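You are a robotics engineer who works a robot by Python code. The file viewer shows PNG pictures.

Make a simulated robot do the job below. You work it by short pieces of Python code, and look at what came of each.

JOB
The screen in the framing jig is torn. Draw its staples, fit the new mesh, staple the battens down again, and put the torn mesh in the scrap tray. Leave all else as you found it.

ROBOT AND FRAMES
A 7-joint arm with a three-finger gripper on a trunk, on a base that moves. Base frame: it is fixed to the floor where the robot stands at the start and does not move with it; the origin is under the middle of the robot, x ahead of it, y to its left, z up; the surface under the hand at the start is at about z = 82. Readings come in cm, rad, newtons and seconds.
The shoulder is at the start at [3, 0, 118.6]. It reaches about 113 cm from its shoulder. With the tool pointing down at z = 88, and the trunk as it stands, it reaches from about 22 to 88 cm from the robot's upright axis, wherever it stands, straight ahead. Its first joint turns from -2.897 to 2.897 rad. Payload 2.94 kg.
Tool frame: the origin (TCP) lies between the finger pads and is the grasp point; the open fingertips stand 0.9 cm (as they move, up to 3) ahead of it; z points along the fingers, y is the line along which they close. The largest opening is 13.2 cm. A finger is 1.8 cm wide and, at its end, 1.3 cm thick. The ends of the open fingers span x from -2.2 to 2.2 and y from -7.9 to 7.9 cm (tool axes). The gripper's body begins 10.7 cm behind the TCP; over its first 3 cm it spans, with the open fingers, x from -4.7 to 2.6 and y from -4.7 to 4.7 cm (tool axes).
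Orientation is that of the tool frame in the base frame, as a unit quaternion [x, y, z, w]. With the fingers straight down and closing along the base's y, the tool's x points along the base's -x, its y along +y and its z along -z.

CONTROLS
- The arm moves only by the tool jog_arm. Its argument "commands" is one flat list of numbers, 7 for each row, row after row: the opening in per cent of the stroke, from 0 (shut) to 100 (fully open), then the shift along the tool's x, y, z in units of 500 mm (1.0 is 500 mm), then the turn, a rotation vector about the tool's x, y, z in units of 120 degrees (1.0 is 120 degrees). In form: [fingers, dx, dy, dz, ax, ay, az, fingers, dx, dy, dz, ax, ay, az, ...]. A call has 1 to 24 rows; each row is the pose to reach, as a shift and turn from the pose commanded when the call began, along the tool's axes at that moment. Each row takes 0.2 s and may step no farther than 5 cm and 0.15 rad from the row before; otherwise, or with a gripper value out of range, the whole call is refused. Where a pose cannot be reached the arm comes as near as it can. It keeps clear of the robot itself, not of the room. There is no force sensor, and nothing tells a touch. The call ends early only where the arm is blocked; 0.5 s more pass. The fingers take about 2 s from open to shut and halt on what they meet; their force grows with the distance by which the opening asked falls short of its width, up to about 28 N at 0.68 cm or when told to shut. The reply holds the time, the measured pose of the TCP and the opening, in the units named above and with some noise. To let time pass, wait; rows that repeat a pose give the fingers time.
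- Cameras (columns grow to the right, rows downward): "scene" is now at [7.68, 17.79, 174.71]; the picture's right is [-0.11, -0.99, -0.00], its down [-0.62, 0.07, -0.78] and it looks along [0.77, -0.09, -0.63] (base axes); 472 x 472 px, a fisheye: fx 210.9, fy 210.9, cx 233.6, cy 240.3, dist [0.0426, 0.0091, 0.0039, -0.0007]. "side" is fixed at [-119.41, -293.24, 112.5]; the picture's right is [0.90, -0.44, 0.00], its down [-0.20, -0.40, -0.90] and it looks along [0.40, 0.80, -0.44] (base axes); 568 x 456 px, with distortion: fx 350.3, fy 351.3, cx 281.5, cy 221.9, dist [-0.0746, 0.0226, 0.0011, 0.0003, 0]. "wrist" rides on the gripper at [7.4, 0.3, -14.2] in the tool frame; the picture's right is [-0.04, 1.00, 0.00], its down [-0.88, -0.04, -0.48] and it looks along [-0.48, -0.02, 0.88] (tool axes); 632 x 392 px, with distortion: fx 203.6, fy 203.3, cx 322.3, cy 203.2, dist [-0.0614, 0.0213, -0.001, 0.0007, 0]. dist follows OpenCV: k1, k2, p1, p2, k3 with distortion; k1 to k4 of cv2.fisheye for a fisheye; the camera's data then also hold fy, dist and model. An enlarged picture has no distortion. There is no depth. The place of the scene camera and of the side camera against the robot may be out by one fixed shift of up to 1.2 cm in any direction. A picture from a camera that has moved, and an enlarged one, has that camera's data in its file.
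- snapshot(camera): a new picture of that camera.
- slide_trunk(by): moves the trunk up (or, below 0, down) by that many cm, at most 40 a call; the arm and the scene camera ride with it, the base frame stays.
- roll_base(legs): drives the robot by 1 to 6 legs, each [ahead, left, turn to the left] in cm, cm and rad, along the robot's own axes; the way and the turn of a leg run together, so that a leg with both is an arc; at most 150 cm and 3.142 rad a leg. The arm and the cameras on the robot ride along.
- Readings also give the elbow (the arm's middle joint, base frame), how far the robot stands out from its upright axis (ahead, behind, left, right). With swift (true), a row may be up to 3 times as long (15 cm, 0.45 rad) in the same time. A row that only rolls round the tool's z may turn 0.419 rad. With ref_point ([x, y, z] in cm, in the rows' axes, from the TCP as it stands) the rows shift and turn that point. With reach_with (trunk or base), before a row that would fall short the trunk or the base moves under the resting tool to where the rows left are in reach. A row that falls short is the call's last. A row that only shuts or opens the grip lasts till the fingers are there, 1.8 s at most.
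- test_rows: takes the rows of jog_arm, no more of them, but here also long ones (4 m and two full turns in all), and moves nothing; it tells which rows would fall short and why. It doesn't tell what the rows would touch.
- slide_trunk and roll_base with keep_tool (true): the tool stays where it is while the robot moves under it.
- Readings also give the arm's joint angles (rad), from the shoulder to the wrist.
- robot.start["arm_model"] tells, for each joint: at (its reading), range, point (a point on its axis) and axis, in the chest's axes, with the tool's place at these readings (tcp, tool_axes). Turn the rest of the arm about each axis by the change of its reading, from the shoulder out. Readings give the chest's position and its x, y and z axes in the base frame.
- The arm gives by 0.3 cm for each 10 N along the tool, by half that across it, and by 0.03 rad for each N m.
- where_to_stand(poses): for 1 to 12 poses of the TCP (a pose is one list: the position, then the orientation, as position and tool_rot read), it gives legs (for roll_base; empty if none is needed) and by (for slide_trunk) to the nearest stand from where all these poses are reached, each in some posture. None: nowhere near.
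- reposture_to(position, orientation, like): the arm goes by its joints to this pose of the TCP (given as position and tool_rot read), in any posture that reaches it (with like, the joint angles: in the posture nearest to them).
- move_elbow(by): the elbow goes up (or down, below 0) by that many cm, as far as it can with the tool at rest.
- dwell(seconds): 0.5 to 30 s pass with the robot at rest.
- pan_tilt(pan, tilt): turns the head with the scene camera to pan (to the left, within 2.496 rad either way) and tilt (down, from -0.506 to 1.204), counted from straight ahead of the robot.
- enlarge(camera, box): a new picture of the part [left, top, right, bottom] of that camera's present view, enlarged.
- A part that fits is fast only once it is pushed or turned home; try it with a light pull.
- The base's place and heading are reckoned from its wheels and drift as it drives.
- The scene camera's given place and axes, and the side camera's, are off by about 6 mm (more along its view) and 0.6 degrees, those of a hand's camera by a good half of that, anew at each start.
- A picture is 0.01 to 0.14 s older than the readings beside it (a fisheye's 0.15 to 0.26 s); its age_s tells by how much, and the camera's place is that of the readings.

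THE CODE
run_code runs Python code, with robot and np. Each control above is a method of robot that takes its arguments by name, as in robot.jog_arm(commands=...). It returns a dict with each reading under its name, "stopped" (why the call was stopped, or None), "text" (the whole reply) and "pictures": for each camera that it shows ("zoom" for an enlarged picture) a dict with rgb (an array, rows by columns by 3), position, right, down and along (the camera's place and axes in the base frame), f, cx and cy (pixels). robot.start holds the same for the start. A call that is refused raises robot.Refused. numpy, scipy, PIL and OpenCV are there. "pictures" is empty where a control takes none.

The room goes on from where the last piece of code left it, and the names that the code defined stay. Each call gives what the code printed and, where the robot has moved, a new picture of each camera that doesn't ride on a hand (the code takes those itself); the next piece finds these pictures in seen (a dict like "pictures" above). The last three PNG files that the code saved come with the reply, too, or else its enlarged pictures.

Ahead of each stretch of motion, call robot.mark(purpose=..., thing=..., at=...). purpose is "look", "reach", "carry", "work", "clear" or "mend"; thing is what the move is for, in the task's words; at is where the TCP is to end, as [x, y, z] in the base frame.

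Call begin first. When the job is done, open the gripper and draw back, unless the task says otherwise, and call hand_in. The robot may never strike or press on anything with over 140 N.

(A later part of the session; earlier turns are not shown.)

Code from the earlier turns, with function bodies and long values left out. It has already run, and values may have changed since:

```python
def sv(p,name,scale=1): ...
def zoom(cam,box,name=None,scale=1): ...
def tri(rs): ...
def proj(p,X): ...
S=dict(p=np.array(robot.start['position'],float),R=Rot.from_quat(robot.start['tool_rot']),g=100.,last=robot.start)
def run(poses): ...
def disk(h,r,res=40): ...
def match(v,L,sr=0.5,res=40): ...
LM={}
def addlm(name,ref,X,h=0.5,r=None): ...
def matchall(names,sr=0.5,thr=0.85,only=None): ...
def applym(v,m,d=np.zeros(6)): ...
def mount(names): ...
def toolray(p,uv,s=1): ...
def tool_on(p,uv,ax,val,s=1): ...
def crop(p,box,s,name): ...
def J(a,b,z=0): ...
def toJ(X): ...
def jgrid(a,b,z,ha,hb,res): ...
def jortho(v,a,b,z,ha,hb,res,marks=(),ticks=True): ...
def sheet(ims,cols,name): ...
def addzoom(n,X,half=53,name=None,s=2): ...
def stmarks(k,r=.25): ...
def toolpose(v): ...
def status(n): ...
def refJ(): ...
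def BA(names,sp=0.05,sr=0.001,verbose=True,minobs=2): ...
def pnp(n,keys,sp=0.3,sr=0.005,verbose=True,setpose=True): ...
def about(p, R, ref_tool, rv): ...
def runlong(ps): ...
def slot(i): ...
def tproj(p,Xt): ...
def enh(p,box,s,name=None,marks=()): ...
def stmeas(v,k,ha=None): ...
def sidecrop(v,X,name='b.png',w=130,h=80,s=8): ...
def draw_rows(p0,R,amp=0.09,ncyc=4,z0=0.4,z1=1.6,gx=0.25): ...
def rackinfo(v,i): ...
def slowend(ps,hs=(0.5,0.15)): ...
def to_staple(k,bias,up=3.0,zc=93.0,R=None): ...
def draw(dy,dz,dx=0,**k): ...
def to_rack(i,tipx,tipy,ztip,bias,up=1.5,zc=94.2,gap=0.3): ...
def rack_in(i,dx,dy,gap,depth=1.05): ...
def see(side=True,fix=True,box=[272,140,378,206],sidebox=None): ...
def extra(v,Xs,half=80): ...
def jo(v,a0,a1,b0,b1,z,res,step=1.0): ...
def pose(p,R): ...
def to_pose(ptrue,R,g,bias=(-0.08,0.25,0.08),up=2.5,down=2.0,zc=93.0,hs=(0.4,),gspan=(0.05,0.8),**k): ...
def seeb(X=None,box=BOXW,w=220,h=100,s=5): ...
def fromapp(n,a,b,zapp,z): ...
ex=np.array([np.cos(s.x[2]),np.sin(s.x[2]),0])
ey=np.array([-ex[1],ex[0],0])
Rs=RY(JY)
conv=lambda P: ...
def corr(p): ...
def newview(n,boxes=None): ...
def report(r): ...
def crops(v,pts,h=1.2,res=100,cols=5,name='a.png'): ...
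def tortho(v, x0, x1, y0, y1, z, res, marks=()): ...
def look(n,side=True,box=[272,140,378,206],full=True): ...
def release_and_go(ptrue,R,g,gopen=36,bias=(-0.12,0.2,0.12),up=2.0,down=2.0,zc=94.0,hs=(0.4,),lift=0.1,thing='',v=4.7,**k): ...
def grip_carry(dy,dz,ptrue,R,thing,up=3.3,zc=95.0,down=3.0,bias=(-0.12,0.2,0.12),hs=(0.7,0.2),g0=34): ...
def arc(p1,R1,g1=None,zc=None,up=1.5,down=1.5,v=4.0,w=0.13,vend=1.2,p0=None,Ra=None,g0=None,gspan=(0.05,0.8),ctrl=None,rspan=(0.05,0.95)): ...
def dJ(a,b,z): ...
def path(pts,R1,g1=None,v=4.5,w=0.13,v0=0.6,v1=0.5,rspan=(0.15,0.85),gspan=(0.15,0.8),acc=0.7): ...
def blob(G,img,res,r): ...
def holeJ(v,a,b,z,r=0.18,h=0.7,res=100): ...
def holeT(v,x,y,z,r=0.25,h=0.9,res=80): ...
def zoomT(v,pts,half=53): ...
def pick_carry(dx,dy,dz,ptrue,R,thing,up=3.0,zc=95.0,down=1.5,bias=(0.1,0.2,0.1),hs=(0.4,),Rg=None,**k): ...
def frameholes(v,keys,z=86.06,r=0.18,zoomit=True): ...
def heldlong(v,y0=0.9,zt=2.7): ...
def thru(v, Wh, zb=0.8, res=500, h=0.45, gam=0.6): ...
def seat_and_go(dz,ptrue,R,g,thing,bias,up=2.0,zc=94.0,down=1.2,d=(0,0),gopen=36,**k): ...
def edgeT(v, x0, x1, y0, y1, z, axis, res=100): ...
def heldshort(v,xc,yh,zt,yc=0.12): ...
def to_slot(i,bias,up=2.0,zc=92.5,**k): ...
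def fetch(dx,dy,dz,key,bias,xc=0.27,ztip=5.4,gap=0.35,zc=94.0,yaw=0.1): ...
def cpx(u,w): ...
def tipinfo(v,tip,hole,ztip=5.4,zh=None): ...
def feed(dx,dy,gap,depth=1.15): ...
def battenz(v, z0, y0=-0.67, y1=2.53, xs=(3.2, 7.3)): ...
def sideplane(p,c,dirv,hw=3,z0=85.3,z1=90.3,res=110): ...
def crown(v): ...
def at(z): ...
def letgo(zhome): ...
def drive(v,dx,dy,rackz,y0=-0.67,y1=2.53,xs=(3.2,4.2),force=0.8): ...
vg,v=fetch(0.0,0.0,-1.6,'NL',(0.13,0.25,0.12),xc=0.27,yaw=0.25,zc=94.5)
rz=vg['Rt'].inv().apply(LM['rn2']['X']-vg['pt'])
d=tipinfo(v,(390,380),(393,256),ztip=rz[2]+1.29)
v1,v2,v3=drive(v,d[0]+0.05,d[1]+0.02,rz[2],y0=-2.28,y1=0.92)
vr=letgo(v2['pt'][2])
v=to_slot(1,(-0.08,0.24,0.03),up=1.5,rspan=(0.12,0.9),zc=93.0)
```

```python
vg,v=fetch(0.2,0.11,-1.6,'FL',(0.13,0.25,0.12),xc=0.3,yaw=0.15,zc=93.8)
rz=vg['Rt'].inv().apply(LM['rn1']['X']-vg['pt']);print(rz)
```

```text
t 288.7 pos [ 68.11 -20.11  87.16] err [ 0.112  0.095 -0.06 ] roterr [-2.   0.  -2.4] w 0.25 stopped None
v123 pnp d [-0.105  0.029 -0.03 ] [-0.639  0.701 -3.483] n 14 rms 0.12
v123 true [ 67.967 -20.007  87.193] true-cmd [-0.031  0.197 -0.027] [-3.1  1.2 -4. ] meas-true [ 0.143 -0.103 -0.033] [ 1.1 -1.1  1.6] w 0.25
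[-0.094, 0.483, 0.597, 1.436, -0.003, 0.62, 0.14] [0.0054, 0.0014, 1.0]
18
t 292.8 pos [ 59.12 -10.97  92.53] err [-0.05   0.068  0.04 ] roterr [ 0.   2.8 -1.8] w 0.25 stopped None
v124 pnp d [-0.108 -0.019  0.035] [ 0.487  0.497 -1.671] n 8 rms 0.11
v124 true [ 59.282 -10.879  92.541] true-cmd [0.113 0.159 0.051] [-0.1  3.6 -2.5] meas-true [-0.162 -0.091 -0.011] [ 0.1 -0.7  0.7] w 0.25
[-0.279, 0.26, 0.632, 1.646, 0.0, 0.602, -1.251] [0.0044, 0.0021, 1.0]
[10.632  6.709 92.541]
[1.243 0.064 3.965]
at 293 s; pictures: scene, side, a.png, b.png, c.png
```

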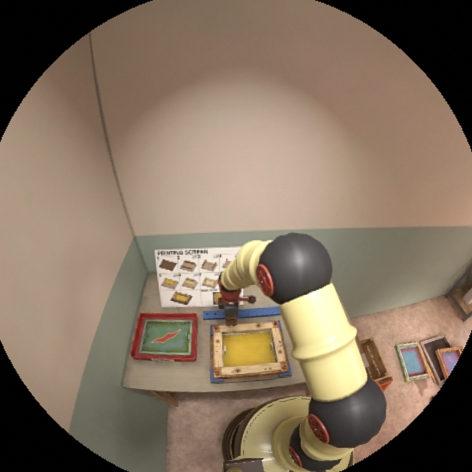

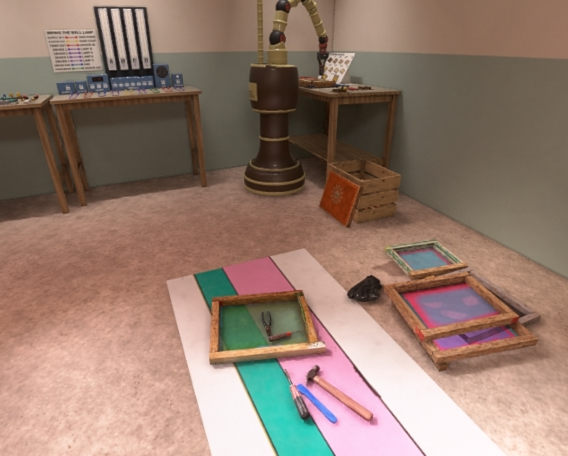

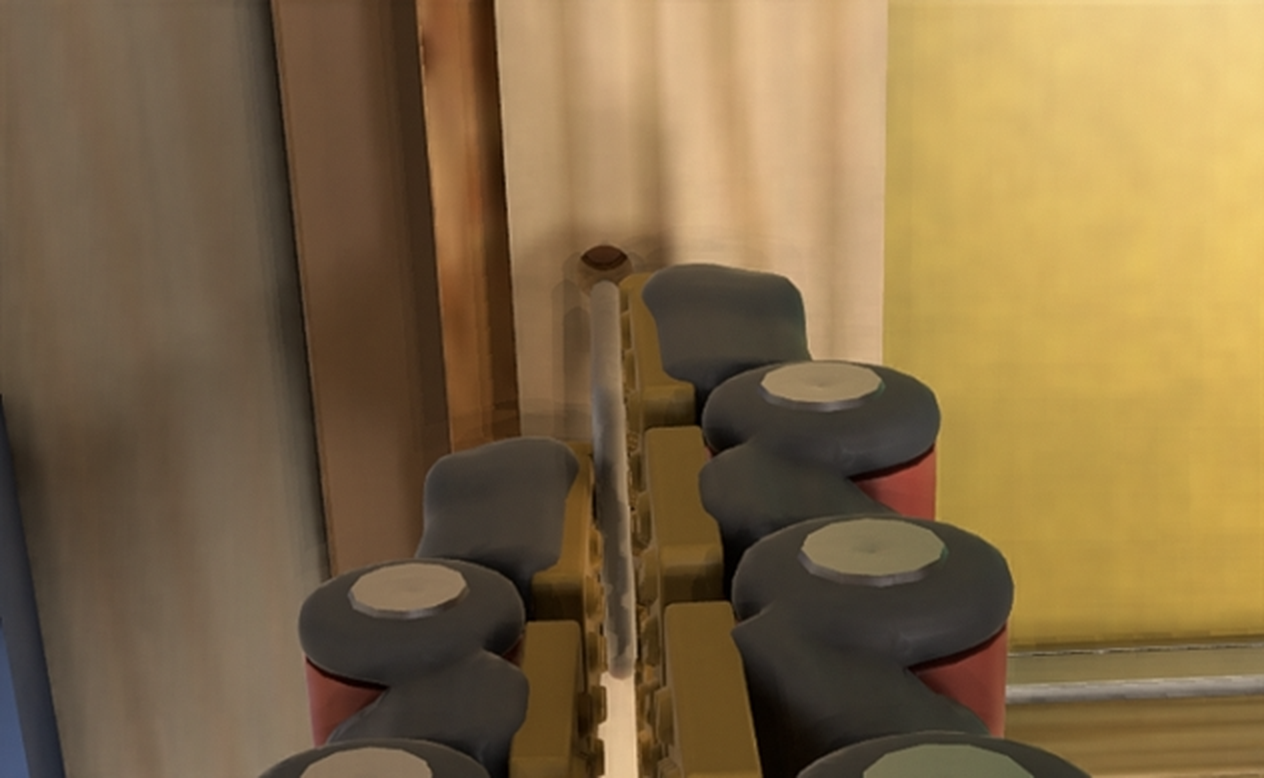

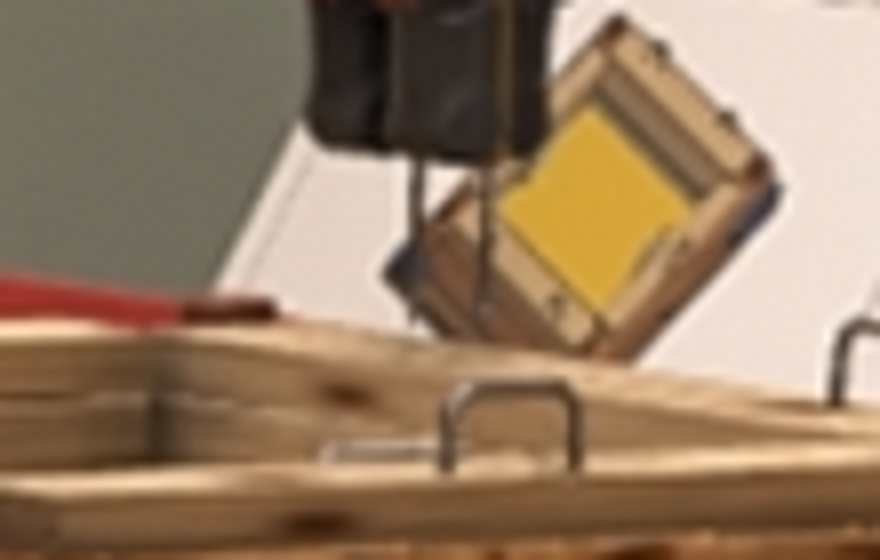

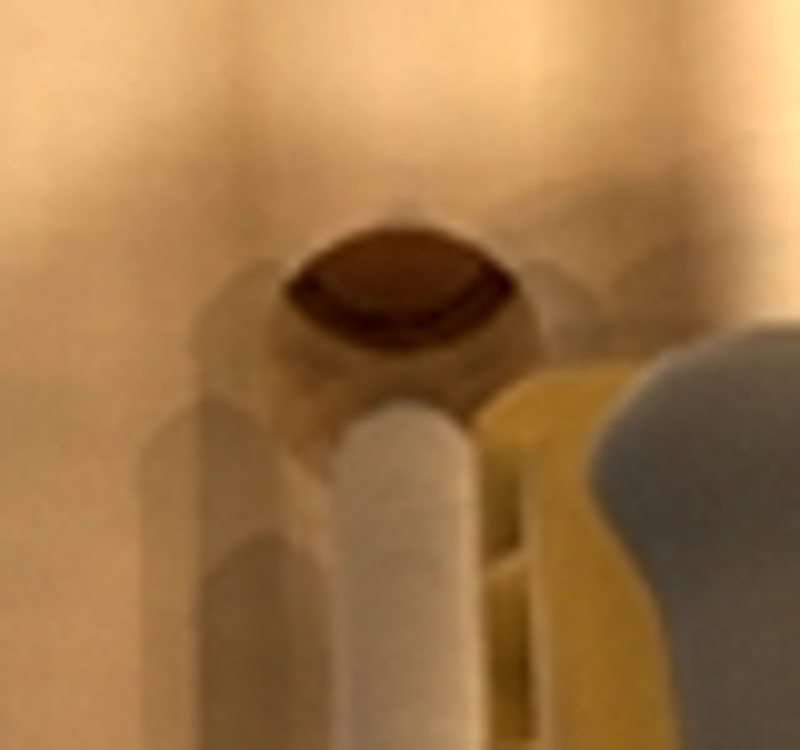

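```python
d=tipinfo(v,(403,400),(403,362),ztip=rz[2]+1.29)
v1,v2,v3=drive(v,d[0],d[1],rz[2],y0=-0.69,y1=2.51,force=0.75)
sheet([sideplane(u['side'],J(10.5,6.5),ey*-1,hw=5,res=60) for u in(v,v1,v2,v3) if u],2,'b.png')
```

```text
tip [1.34  0.101 5.255] hole [1.276 0.099 5.681] hole-tip [-0.064 -0.002  0.426]
batten z 5.681 off 0.07 gap 0.43 home 3.31
t 294.0 pos [ 59.13 -10.86  91.12] err [-0.044  0.114  0.206] roterr [-2.7  5.7 -4.6] w 0.25 stopped None
v125 pnp d [-0.071 -0.103  0.084] [ 0.956  0.157 -1.247] n 9 rms 0.15
v125 true [ 59.348 -10.7    91.28 ] true-cmd [0.175 0.274 0.366] [-2.6  6.  -4.5] meas-true [-0.218 -0.16  -0.16 ] [-0.2 -0.3 -0.1] w 0.25
[-0.283, 0.283, 0.641, 1.634, -0.002, 0.585, -1.246] [0.004, 0.0019, 1.0]
[10.692  6.89  91.28 ]
fed: batten z 4.422 lag 0.32
t 295.3 pos [ 59.28 -11.05  90.02] err [ 0.106 -0.076  0.968] roterr [-4.2  4.3 -4.6] w 0.25 stopped None
v126 pnp d [-0.031  0.005  0.107] [ 0.543 -0.09  -0.944] n 9 rms 0.11
v126 true [ 59.371 -10.764  90.143] true-cmd [0.198 0.21  1.091] [-2.8  3.4 -3.7] meas-true [-0.091 -0.286 -0.123] [-1.4  0.9 -0.9] w 0.25
[-0.283, 0.309, 0.648, 1.618, -0.005, 0.571, -1.244] [0.0013, 0.0011, 1.0]
pressed: batten z 3.324 want 3.31
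t 296.3 pos [ 59.15 -10.93  90.18] err [-0.024  0.044 -0.163] roterr [-1.3  4.3 -3.3] w 0.25 stopped None
v127 pnp d [ 0.034 -0.009 -0.004] [ 1.196 -0.19  -3.214] n 8 rms 0.12
v127 true [ 59.342 -10.773  90.275] true-cmd [ 0.169  0.201 -0.069] [ 0.4  5.2 -4. ] meas-true [-0.192 -0.157 -0.095] [-1.8 -0.9  0.8] w 0.25
[-0.281, 0.293, 0.651, 1.632, 0.003, 0.565, -1.251] [0.005, 0.0021, 1.0]
pulled: batten z 3.342 rise of tool 0.13
at 296 s; pictures: scene, side, a.png, b.png
```

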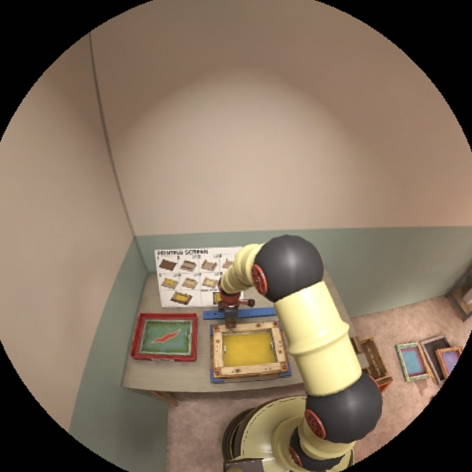

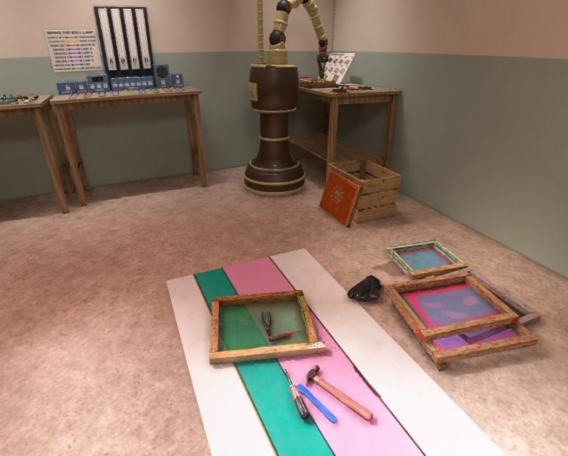

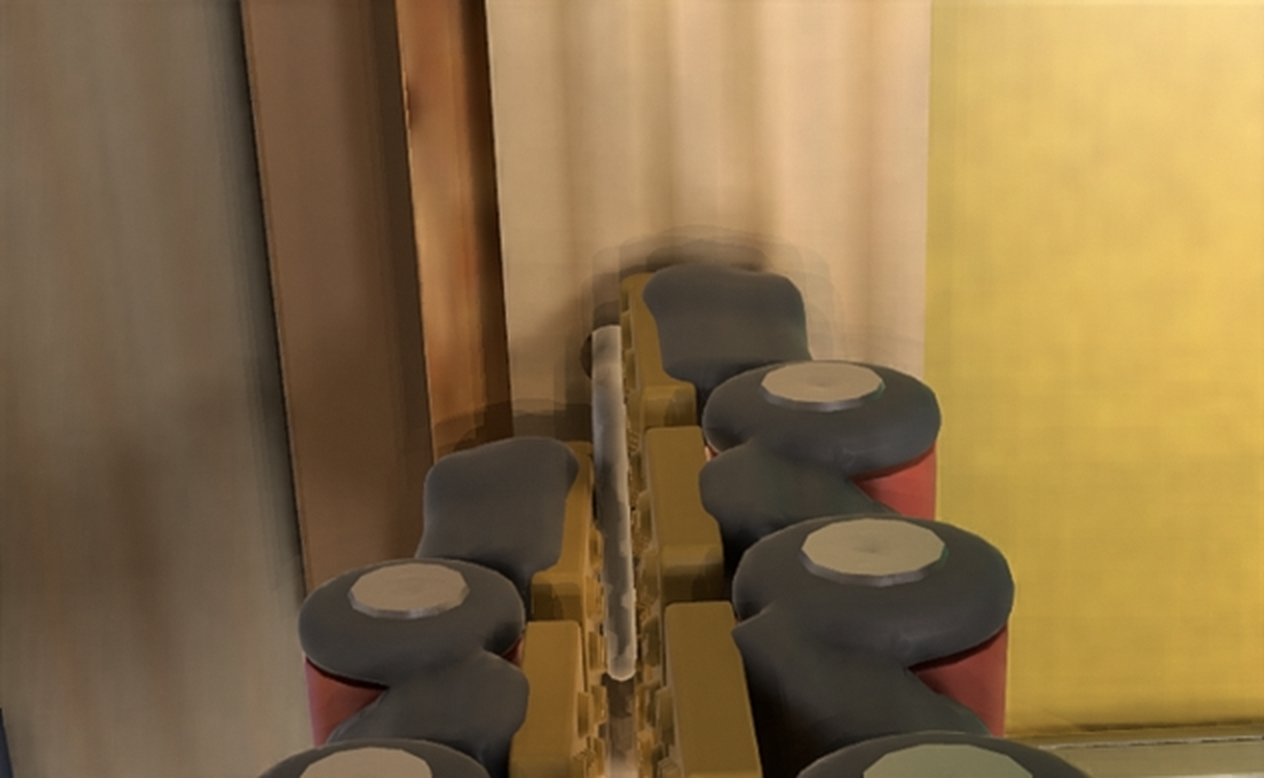

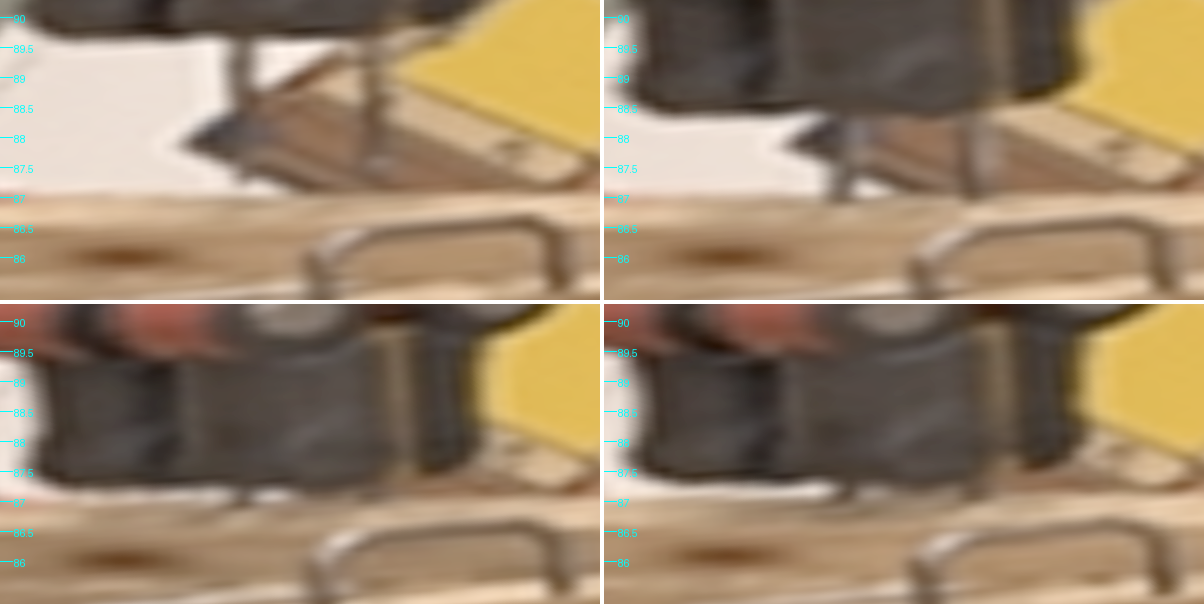

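```python
vr=letgo(v2['pt'][2])
v=to_slot(0,(-0.03,0.2,0.03),up=1.5,rspan=(0.12,0.9),zc=92.5)
sheet([sideplane(u['side'],J(10.5,6.5),ey*-1,hw=5,res=60) for u in(vr,v)],2,'c.png')
```

```text
t 297.1 pos [ 59.27 -10.75  90.05] err [0.096 0.224 0.027] roterr [-2.8  2.9 -4.6] w 1.21 stopped None
v128 pnp d [-0.1    0.023  0.007] [ 0.465  0.48  -0.932] n 8 rms 0.1
v128 true [ 59.352 -10.627  90.148] true-cmd [0.179 0.346 0.124] [-2.1  4.4 -4.5] meas-true [-0.082 -0.123 -0.098] [-0.7 -1.6 -0.1] w 1.21
[-0.283, 0.297, 0.651, 1.628, -0.002, 0.564, -1.244] [0.0046, 0.0022, 1.0]
16
t 300.7 pos [ 68.2  -16.01  88.95] err [-0.09   0.272  0.13 ] roterr [-3.8  8.1  1.6] w 1.21 stopped None
v129 pnp d [ 0.115  0.108 -0.042] [-0.029 -0.731 -1.695] n 15 rms 0.11
v129 true [ 68.172 -16.113  88.952] true-cmd [-0.118  0.17   0.132] [-4.1  6.6  0.1] meas-true [ 0.028  0.103 -0.002] [0.3 1.5 1.5] w 1.21
[-0.157, 0.475, 0.581, 1.422, -0.003, 0.665, 0.197] [0.0053, 0.0017, 1.0]
[19.712  1.812 88.952]
rn0 [1.269 0.186 5.731]
rf0 [-0.926  0.186  5.717]
at 301 s; pictures: scene, side, a.png, b.png, c.png
```

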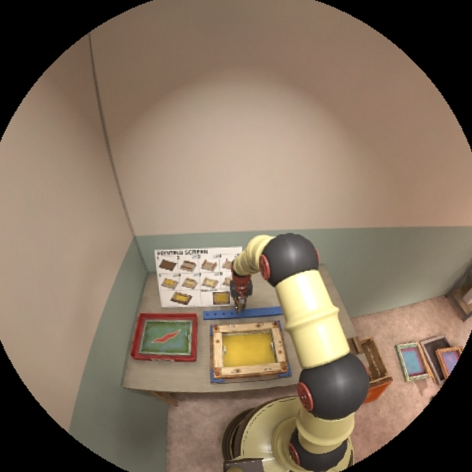

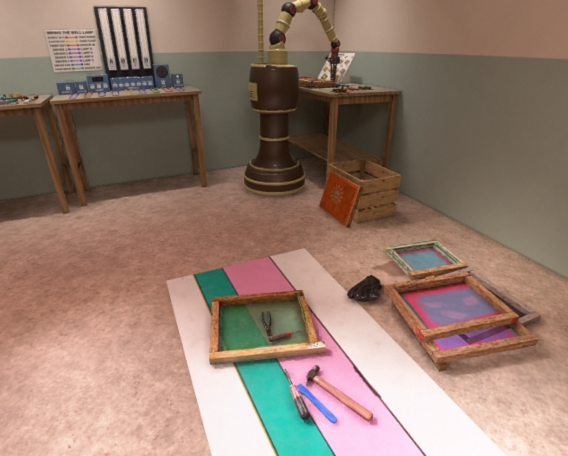

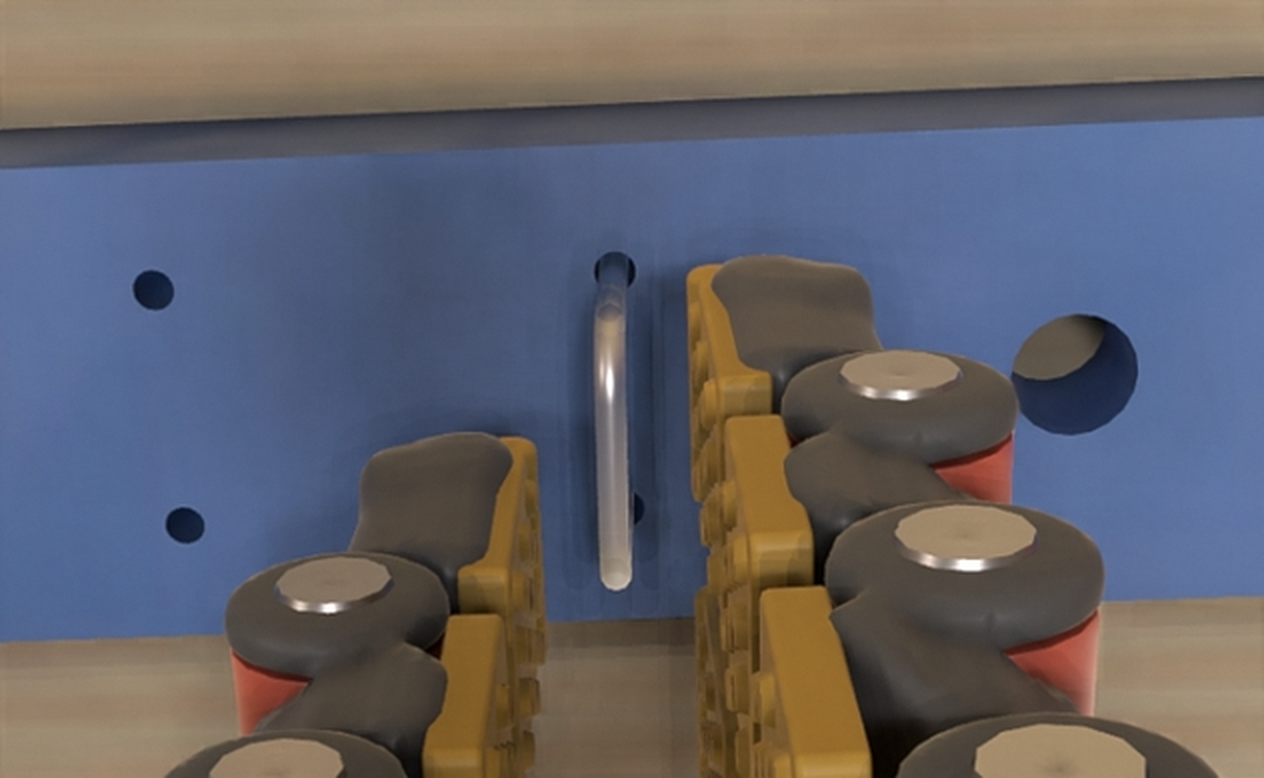

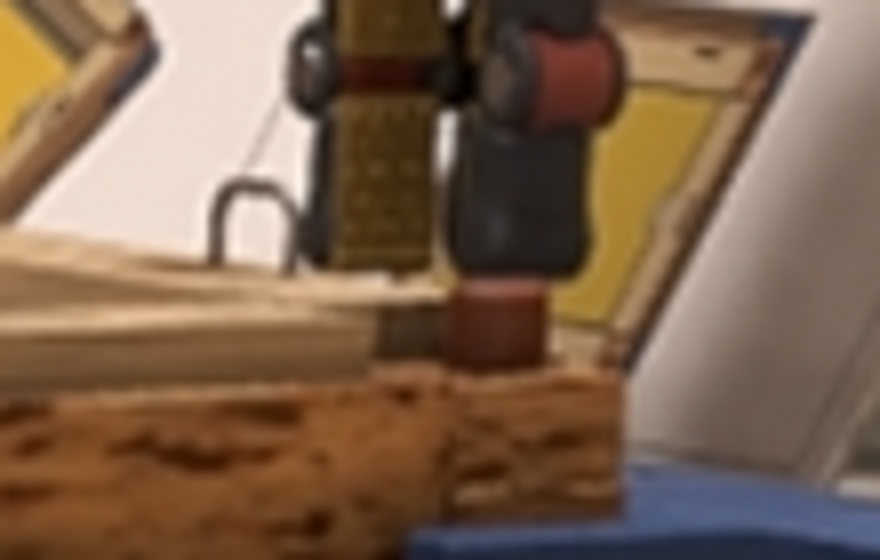

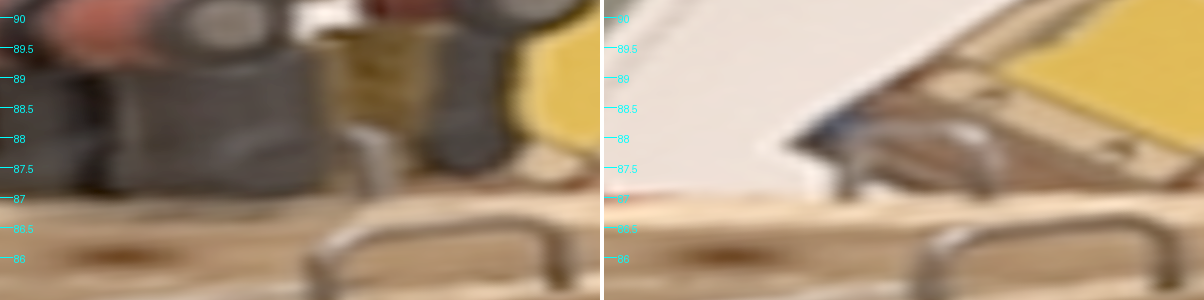

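```python
vg,v=fetch(-0.05,0.0,-1.62,'L',(-0.03,0.22,0.1),xc=0.24,yaw=0.1,zc=95.0)
rz=vg['Rt'].inv().apply(LM['rn0']['X']-vg['pt']);print(rz)
```

```text
t 303.0 pos [ 68.39 -16.1   87.17] err [ 0.05   0.184 -0.03 ] roterr [-1.9  4.   1.6] w 0.2 stopped None
v130 pnp d [-0.041 -0.003  0.098] [ 0.2   -0.411 -1.911] n 16 rms 0.14
v130 true [ 68.343 -16.16   87.203] true-cmd [0.003 0.124 0.003] [-0.5  3.3  0.2] meas-true [ 0.047  0.06  -0.033] [-1.5  0.7  1.3] w 0.2
[-0.154, 0.501, 0.59, 1.41, 0.002, 0.637, 0.19] [0.0055, 0.0019, 1.0]
11
t 305.3 pos [49.04 -3.84 92.5 ] err [-0.088  0.207 -0.01 ] roterr [-3.9  4.1 -0.2] w 0.2 stopped None
v131 pnp d [ 0.043  0.024 -0.002] [ 1.543 -0.19  -1.696] n 15 rms 0.17
v131 true [48.934 -3.72  92.521] true-cmd [-0.193  0.327  0.011] [-0.3  2.2  1.4] meas-true [ 0.106 -0.12  -0.021] [-3.6  1.9 -1.6] w 0.2
[-0.49, 0.124, 0.691, 1.806, 0.002, 0.52, 0.525] [0.0035, 0.0026, 1.0]
[ 0.023 13.474 92.521]
[1.466 0.204 3.979]
at 305 s; pictures: scene, side, a.png, b.png, c.png
```

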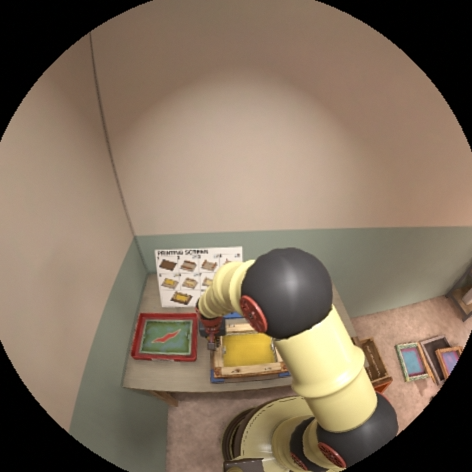

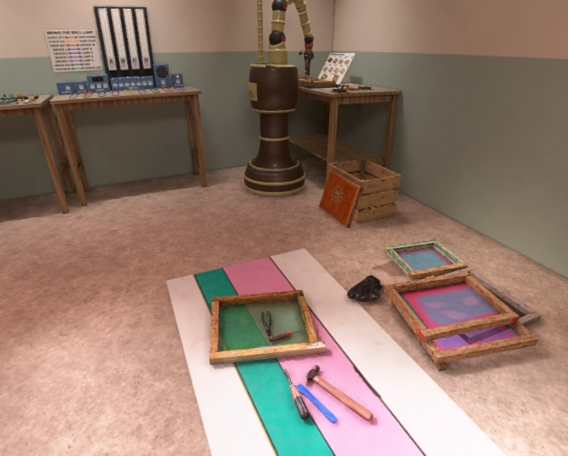

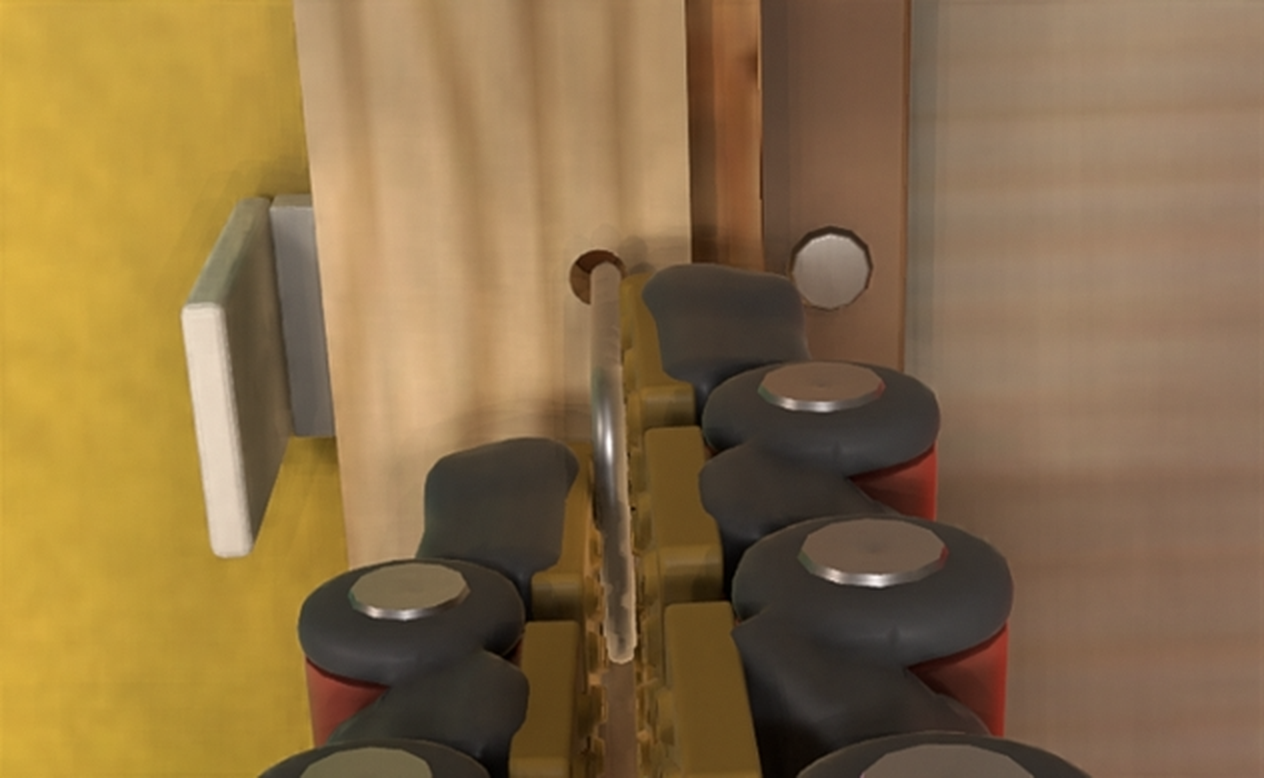

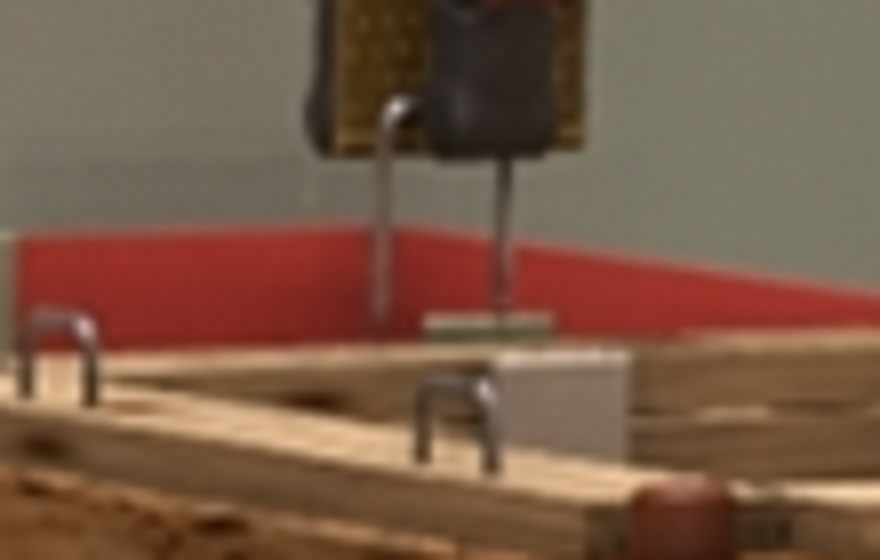

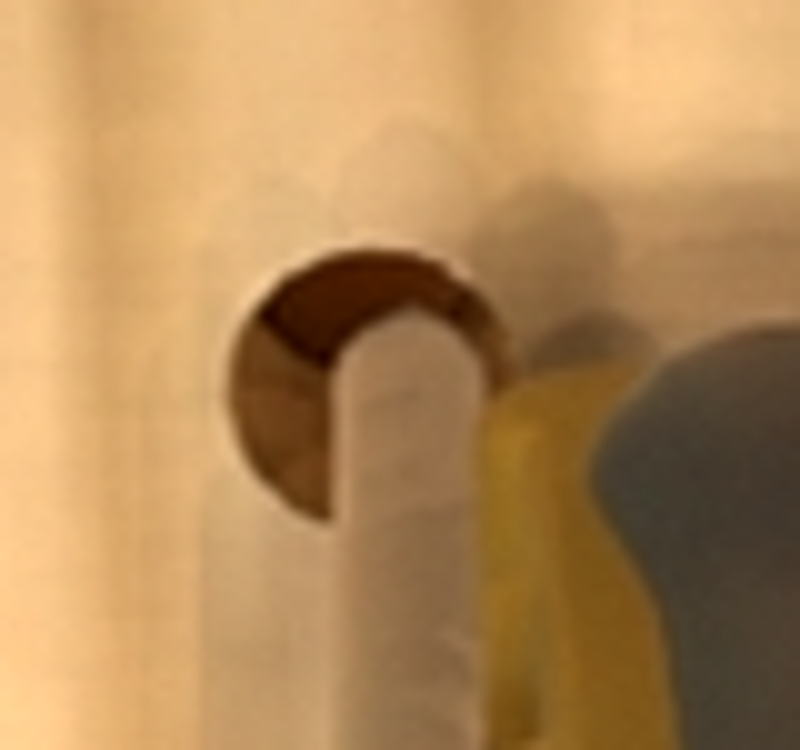

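```python
d=tipinfo(v,(412,305),(370,385),ztip=rz[2]+1.29)
R=S['R'];p0=S['p']+R.apply([d[0]*0.88,d[1]*0.8,0])
run([(p0,R,0),(p0+[0,0,-0.12],R,0)])
v=see();print(toJ(v['pt']))
enh(v['t'][0],(262,100,342,175),10,'c.png')
```

```text
tip [1.499 0.123 5.269] hole [1.243 0.041 5.661] hole-tip [-0.255 -0.082  0.393]
t 306.1 pos [49.43 -3.99 92.36] err [ 0.08  0.13 -0.03] roterr [-3.9  4.1 -0.2] w 0.2 stopped None
v132 pnp d [-0.053  0.012 -0.044] [-0.771  0.564 -0.232] n 16 rms 0.14
v132 true [49.284 -3.868 92.497] true-cmd [-0.066  0.252  0.107] [-0.2  3.8  0.3] meas-true [ 0.146 -0.122 -0.137] [-3.8  0.2 -0.5] w 0.2
[-0.485, 0.127, 0.691, 1.801, 0.002, 0.522, 0.52] [0.0037, 0.0026, 1.0]
[ 0.378 13.339 92.497]
at 306 s; pictures: scene, side, a.png, c.png
```

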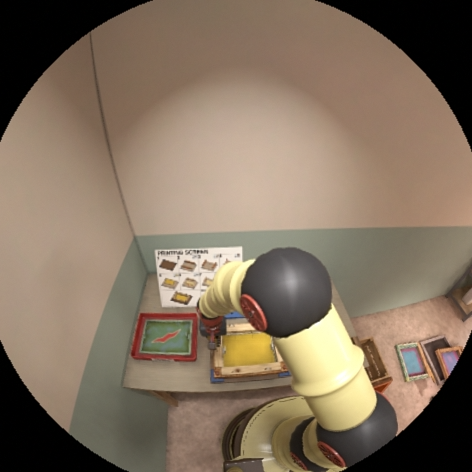

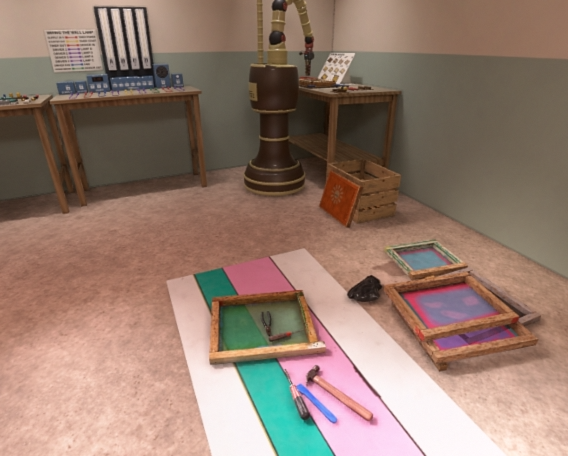

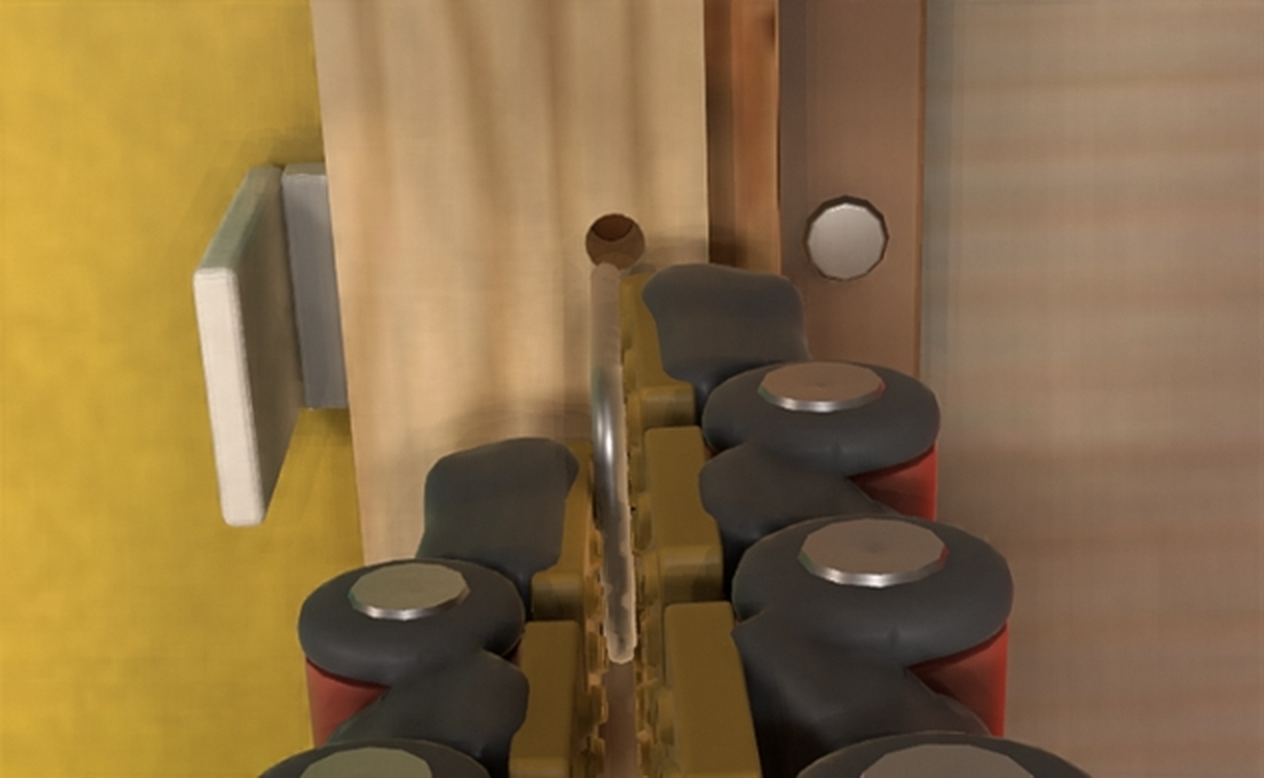

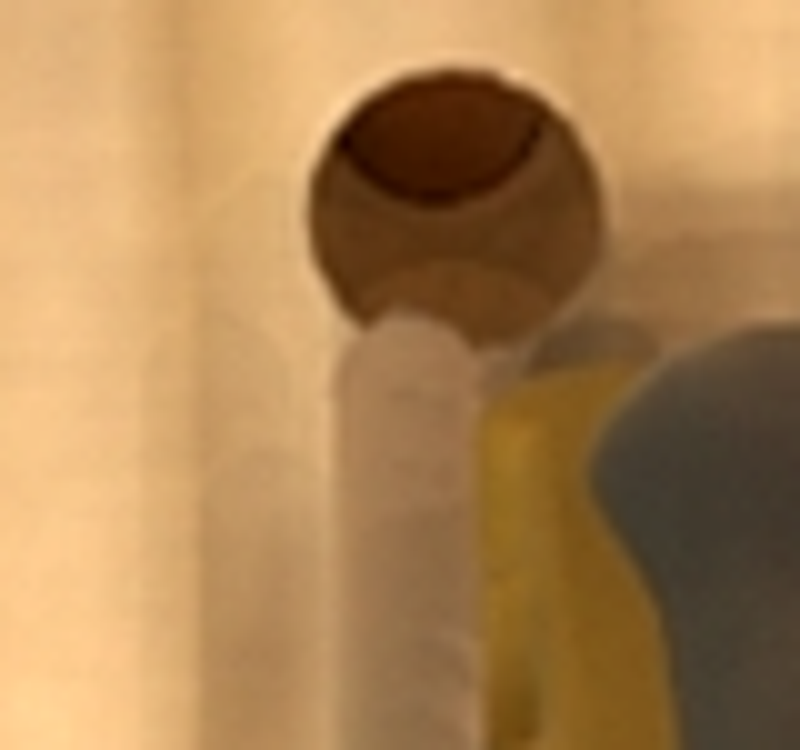

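```python
d=tipinfo(v,(407,310),(455,208),ztip=rz[2]+1.29)
v1,v2,v3=drive(v,(d[0]-0.04)*0.8,(d[1]-0.02)*0.8,rz[2],y0=-2.25,y1=0.95,xs=(4.2,6.0),force=0.75)
sheet([sideplane(u['side'],J(0,13.5),ex,hw=5,res=60) for u in(v,v1,v2,v3) if u],2,'b.png')
```

```text
tip [1.491 0.114 5.269] hole [1.555 0.199 5.637] hole-tip [0.064 0.085 0.368]
batten z 5.637 off 0.0 gap 0.37 home 3.324
t 307.4 pos [49.41 -3.99 91.19] err [0.077 0.077 0.318] roterr [-3.9  6.1 -0.2] w 0.2 stopped None
v133 pnp d [-0.023 -0.029 -0.004] [-0.44   0.159  0.618] n 12 rms 0.16
v133 true [49.345 -3.817 91.075] true-cmd [0.013 0.25  0.203] [-2.7  3.  -1.2] meas-true [ 0.065 -0.173  0.115] [-1.2  3.1  1.1] w 0.2
[-0.485, 0.152, 0.703, 1.791, 0.002, 0.497, 0.524] [0.0035, 0.0024, 1.0]
[ 0.437 13.393 91.075]
fed: batten z 4.289 lag 0.17
t 308.5 pos [49.36 -3.87 90.13] err [0.027 0.197 0.973] roterr [-1.9  6.  -2.2] w 0.2 stopped None
v134 pnp d [-0.017  0.066 -0.067] [0.002 0.507 1.072] n 8 rms 0.14
v134 true [49.331 -3.817 90.156] true-cmd [-0.002  0.25   0.998] [-1.6  6.5 -1.4] meas-true [ 0.029 -0.053 -0.026] [-0.3 -0.5 -0.8] w 0.2
[-0.485, 0.175, 0.71, 1.775, 0.003, 0.483, 0.522] [0.0017, 0.0015, 1.0]
pressed: batten z 3.324 want 3.324
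t 309.6 pos [49.34 -3.93 90.14] err [ 0.007  0.137 -0.216] roterr [-1.9  6.  -2.2] w 0.2 stopped None
v135 pnp d [ 0.014  0.037 -0.054] [0.345 0.246 0.866] n 11 rms 0.15
v135 true [49.304 -3.854 90.204] true-cmd [-0.029  0.213 -0.152] [ 0.4  1.5 -0.9] meas-true [ 0.036 -0.076 -0.064] [-2.3  4.5 -1.3] w 0.2
[-0.483, 0.161, 0.714, 1.789, 0.005, 0.476, 0.517] [0.0041, 0.0029, 1.0]
pulled: batten z 3.314 rise of tool 0.05
at 310 s; pictures: scene, side, a.png, b.png
```

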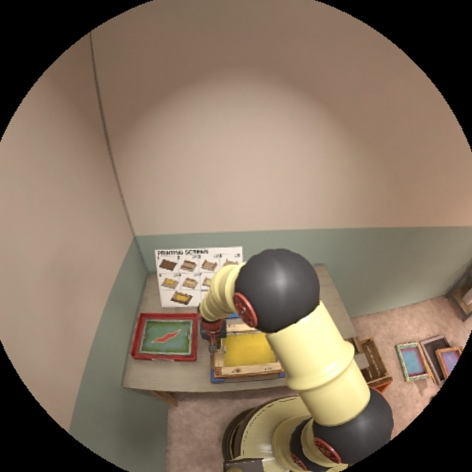

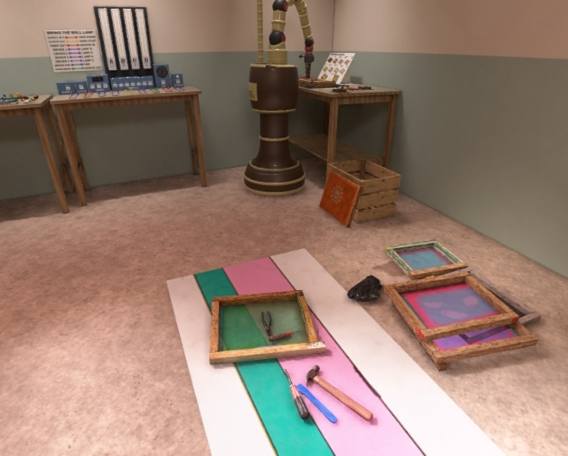

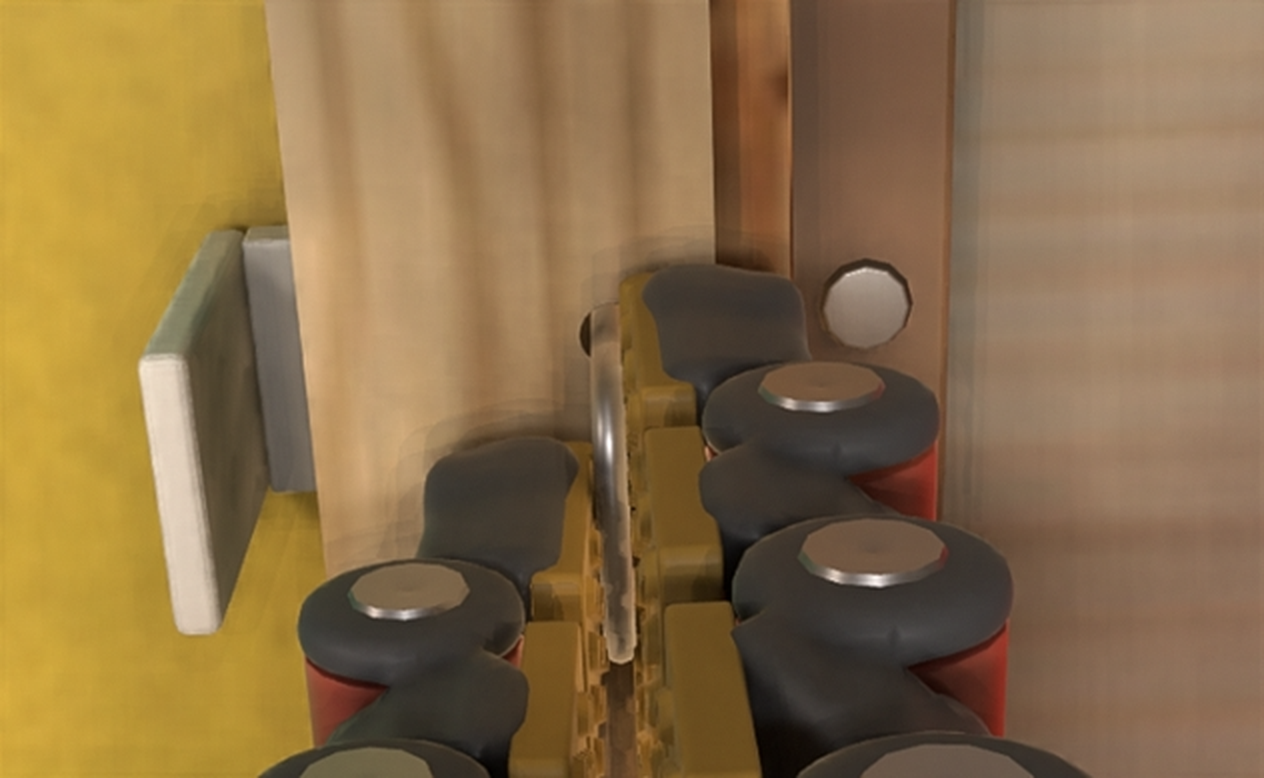

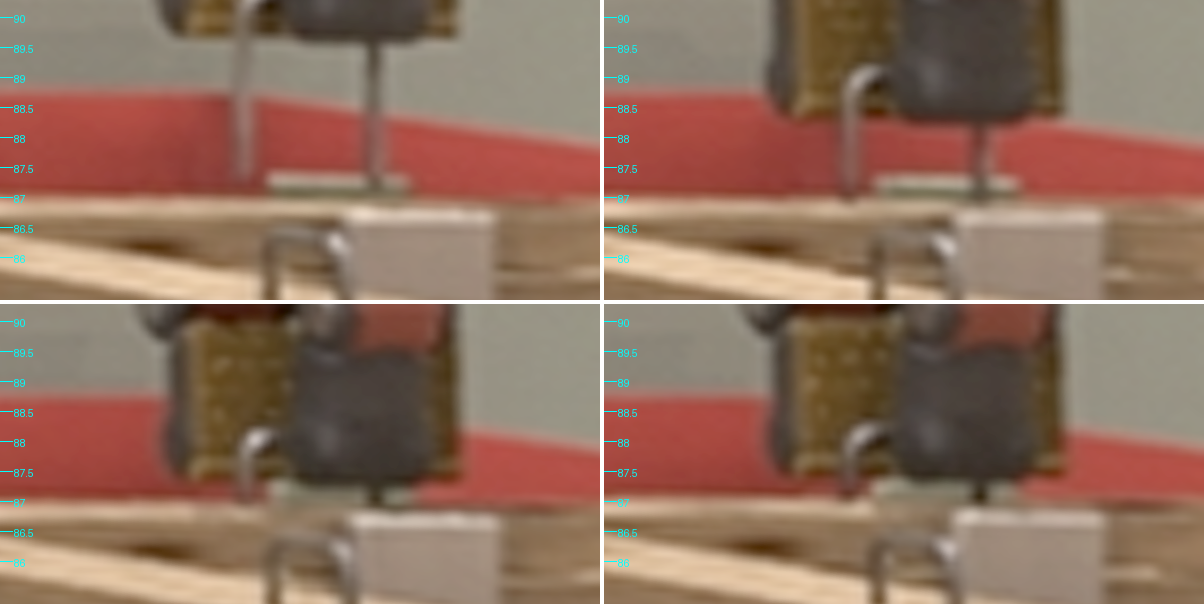

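```python
vr=letgo(v2['pt'][2])
tgt=J(-2,-27,104)
robot.mark(purpose='clear',thing='screen frame',at=[float(x) for x in tgt])
p0=S['p'].copy()
ps=path([p0+[0,0,2.2],p0+dJ(-0.3,-2.5,6.5),J(-1,-6,101.5),tgt],Rs,100,v0=0.9,v1=1.0,gspan=(0.14,0.95));print(len(ps))
r=runlong(ps)
v=see();sv(v['full'],'a.png',2)
z1=zoom('scene',[200,310,300,395],'b.png',2.4)
sp=robot.start['pictures']['side'];u,w=proj(sp,J(0,0,86))[0]+[1,-5]
zs=zoom('side',[int(u-40),int(w-22),int(u+40),int(w+22)],'c.png',2)
```

```text
t 310.5 pos [49.31 -3.97 90.22] err [-0.023  0.097  0.184] roterr [-3.9  6.1 -2.2] w 1.23 stopped None
v136 pnp d [-0.05   0.028 -0.019] [-0.486  0.366  0.581] n 12 rms 0.14
v136 true [49.256 -3.87  90.177] true-cmd [-0.077  0.197  0.142] [-1.1  1.9  1. ] meas-true [ 0.054 -0.1    0.043] [-2.8  4.2 -3.2] w 1.23
[-0.485, 0.164, 0.714, 1.785, 0.0, 0.478, 0.524] [0.0037, 0.0026, 1.0]
13
t 314.1 pos [ 45.36 -43.91 104.3 ] err [-0.033  0.179  0.3  ] roterr [-3.8  8.1  1.6] w 13.22 stopped None
v137 pnp d [-0.035  0.04   0.044] [-0.143  0.067 -0.238] n 15 rms 0.25
v137 true [ 45.221 -43.851 104.231] true-cmd [-0.172  0.238  0.231] [-1.9  5.9  1.1] meas-true [ 0.139 -0.059  0.069] [-1.9  2.1  0.4] w 13.22
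[0.456, -0.131, 0.581, 1.963, -0.007, 0.73, -0.412] [0.0028, -0.0002, 1.0]
at 314 s; pictures: scene, side, a.png, b.png, c.png
```

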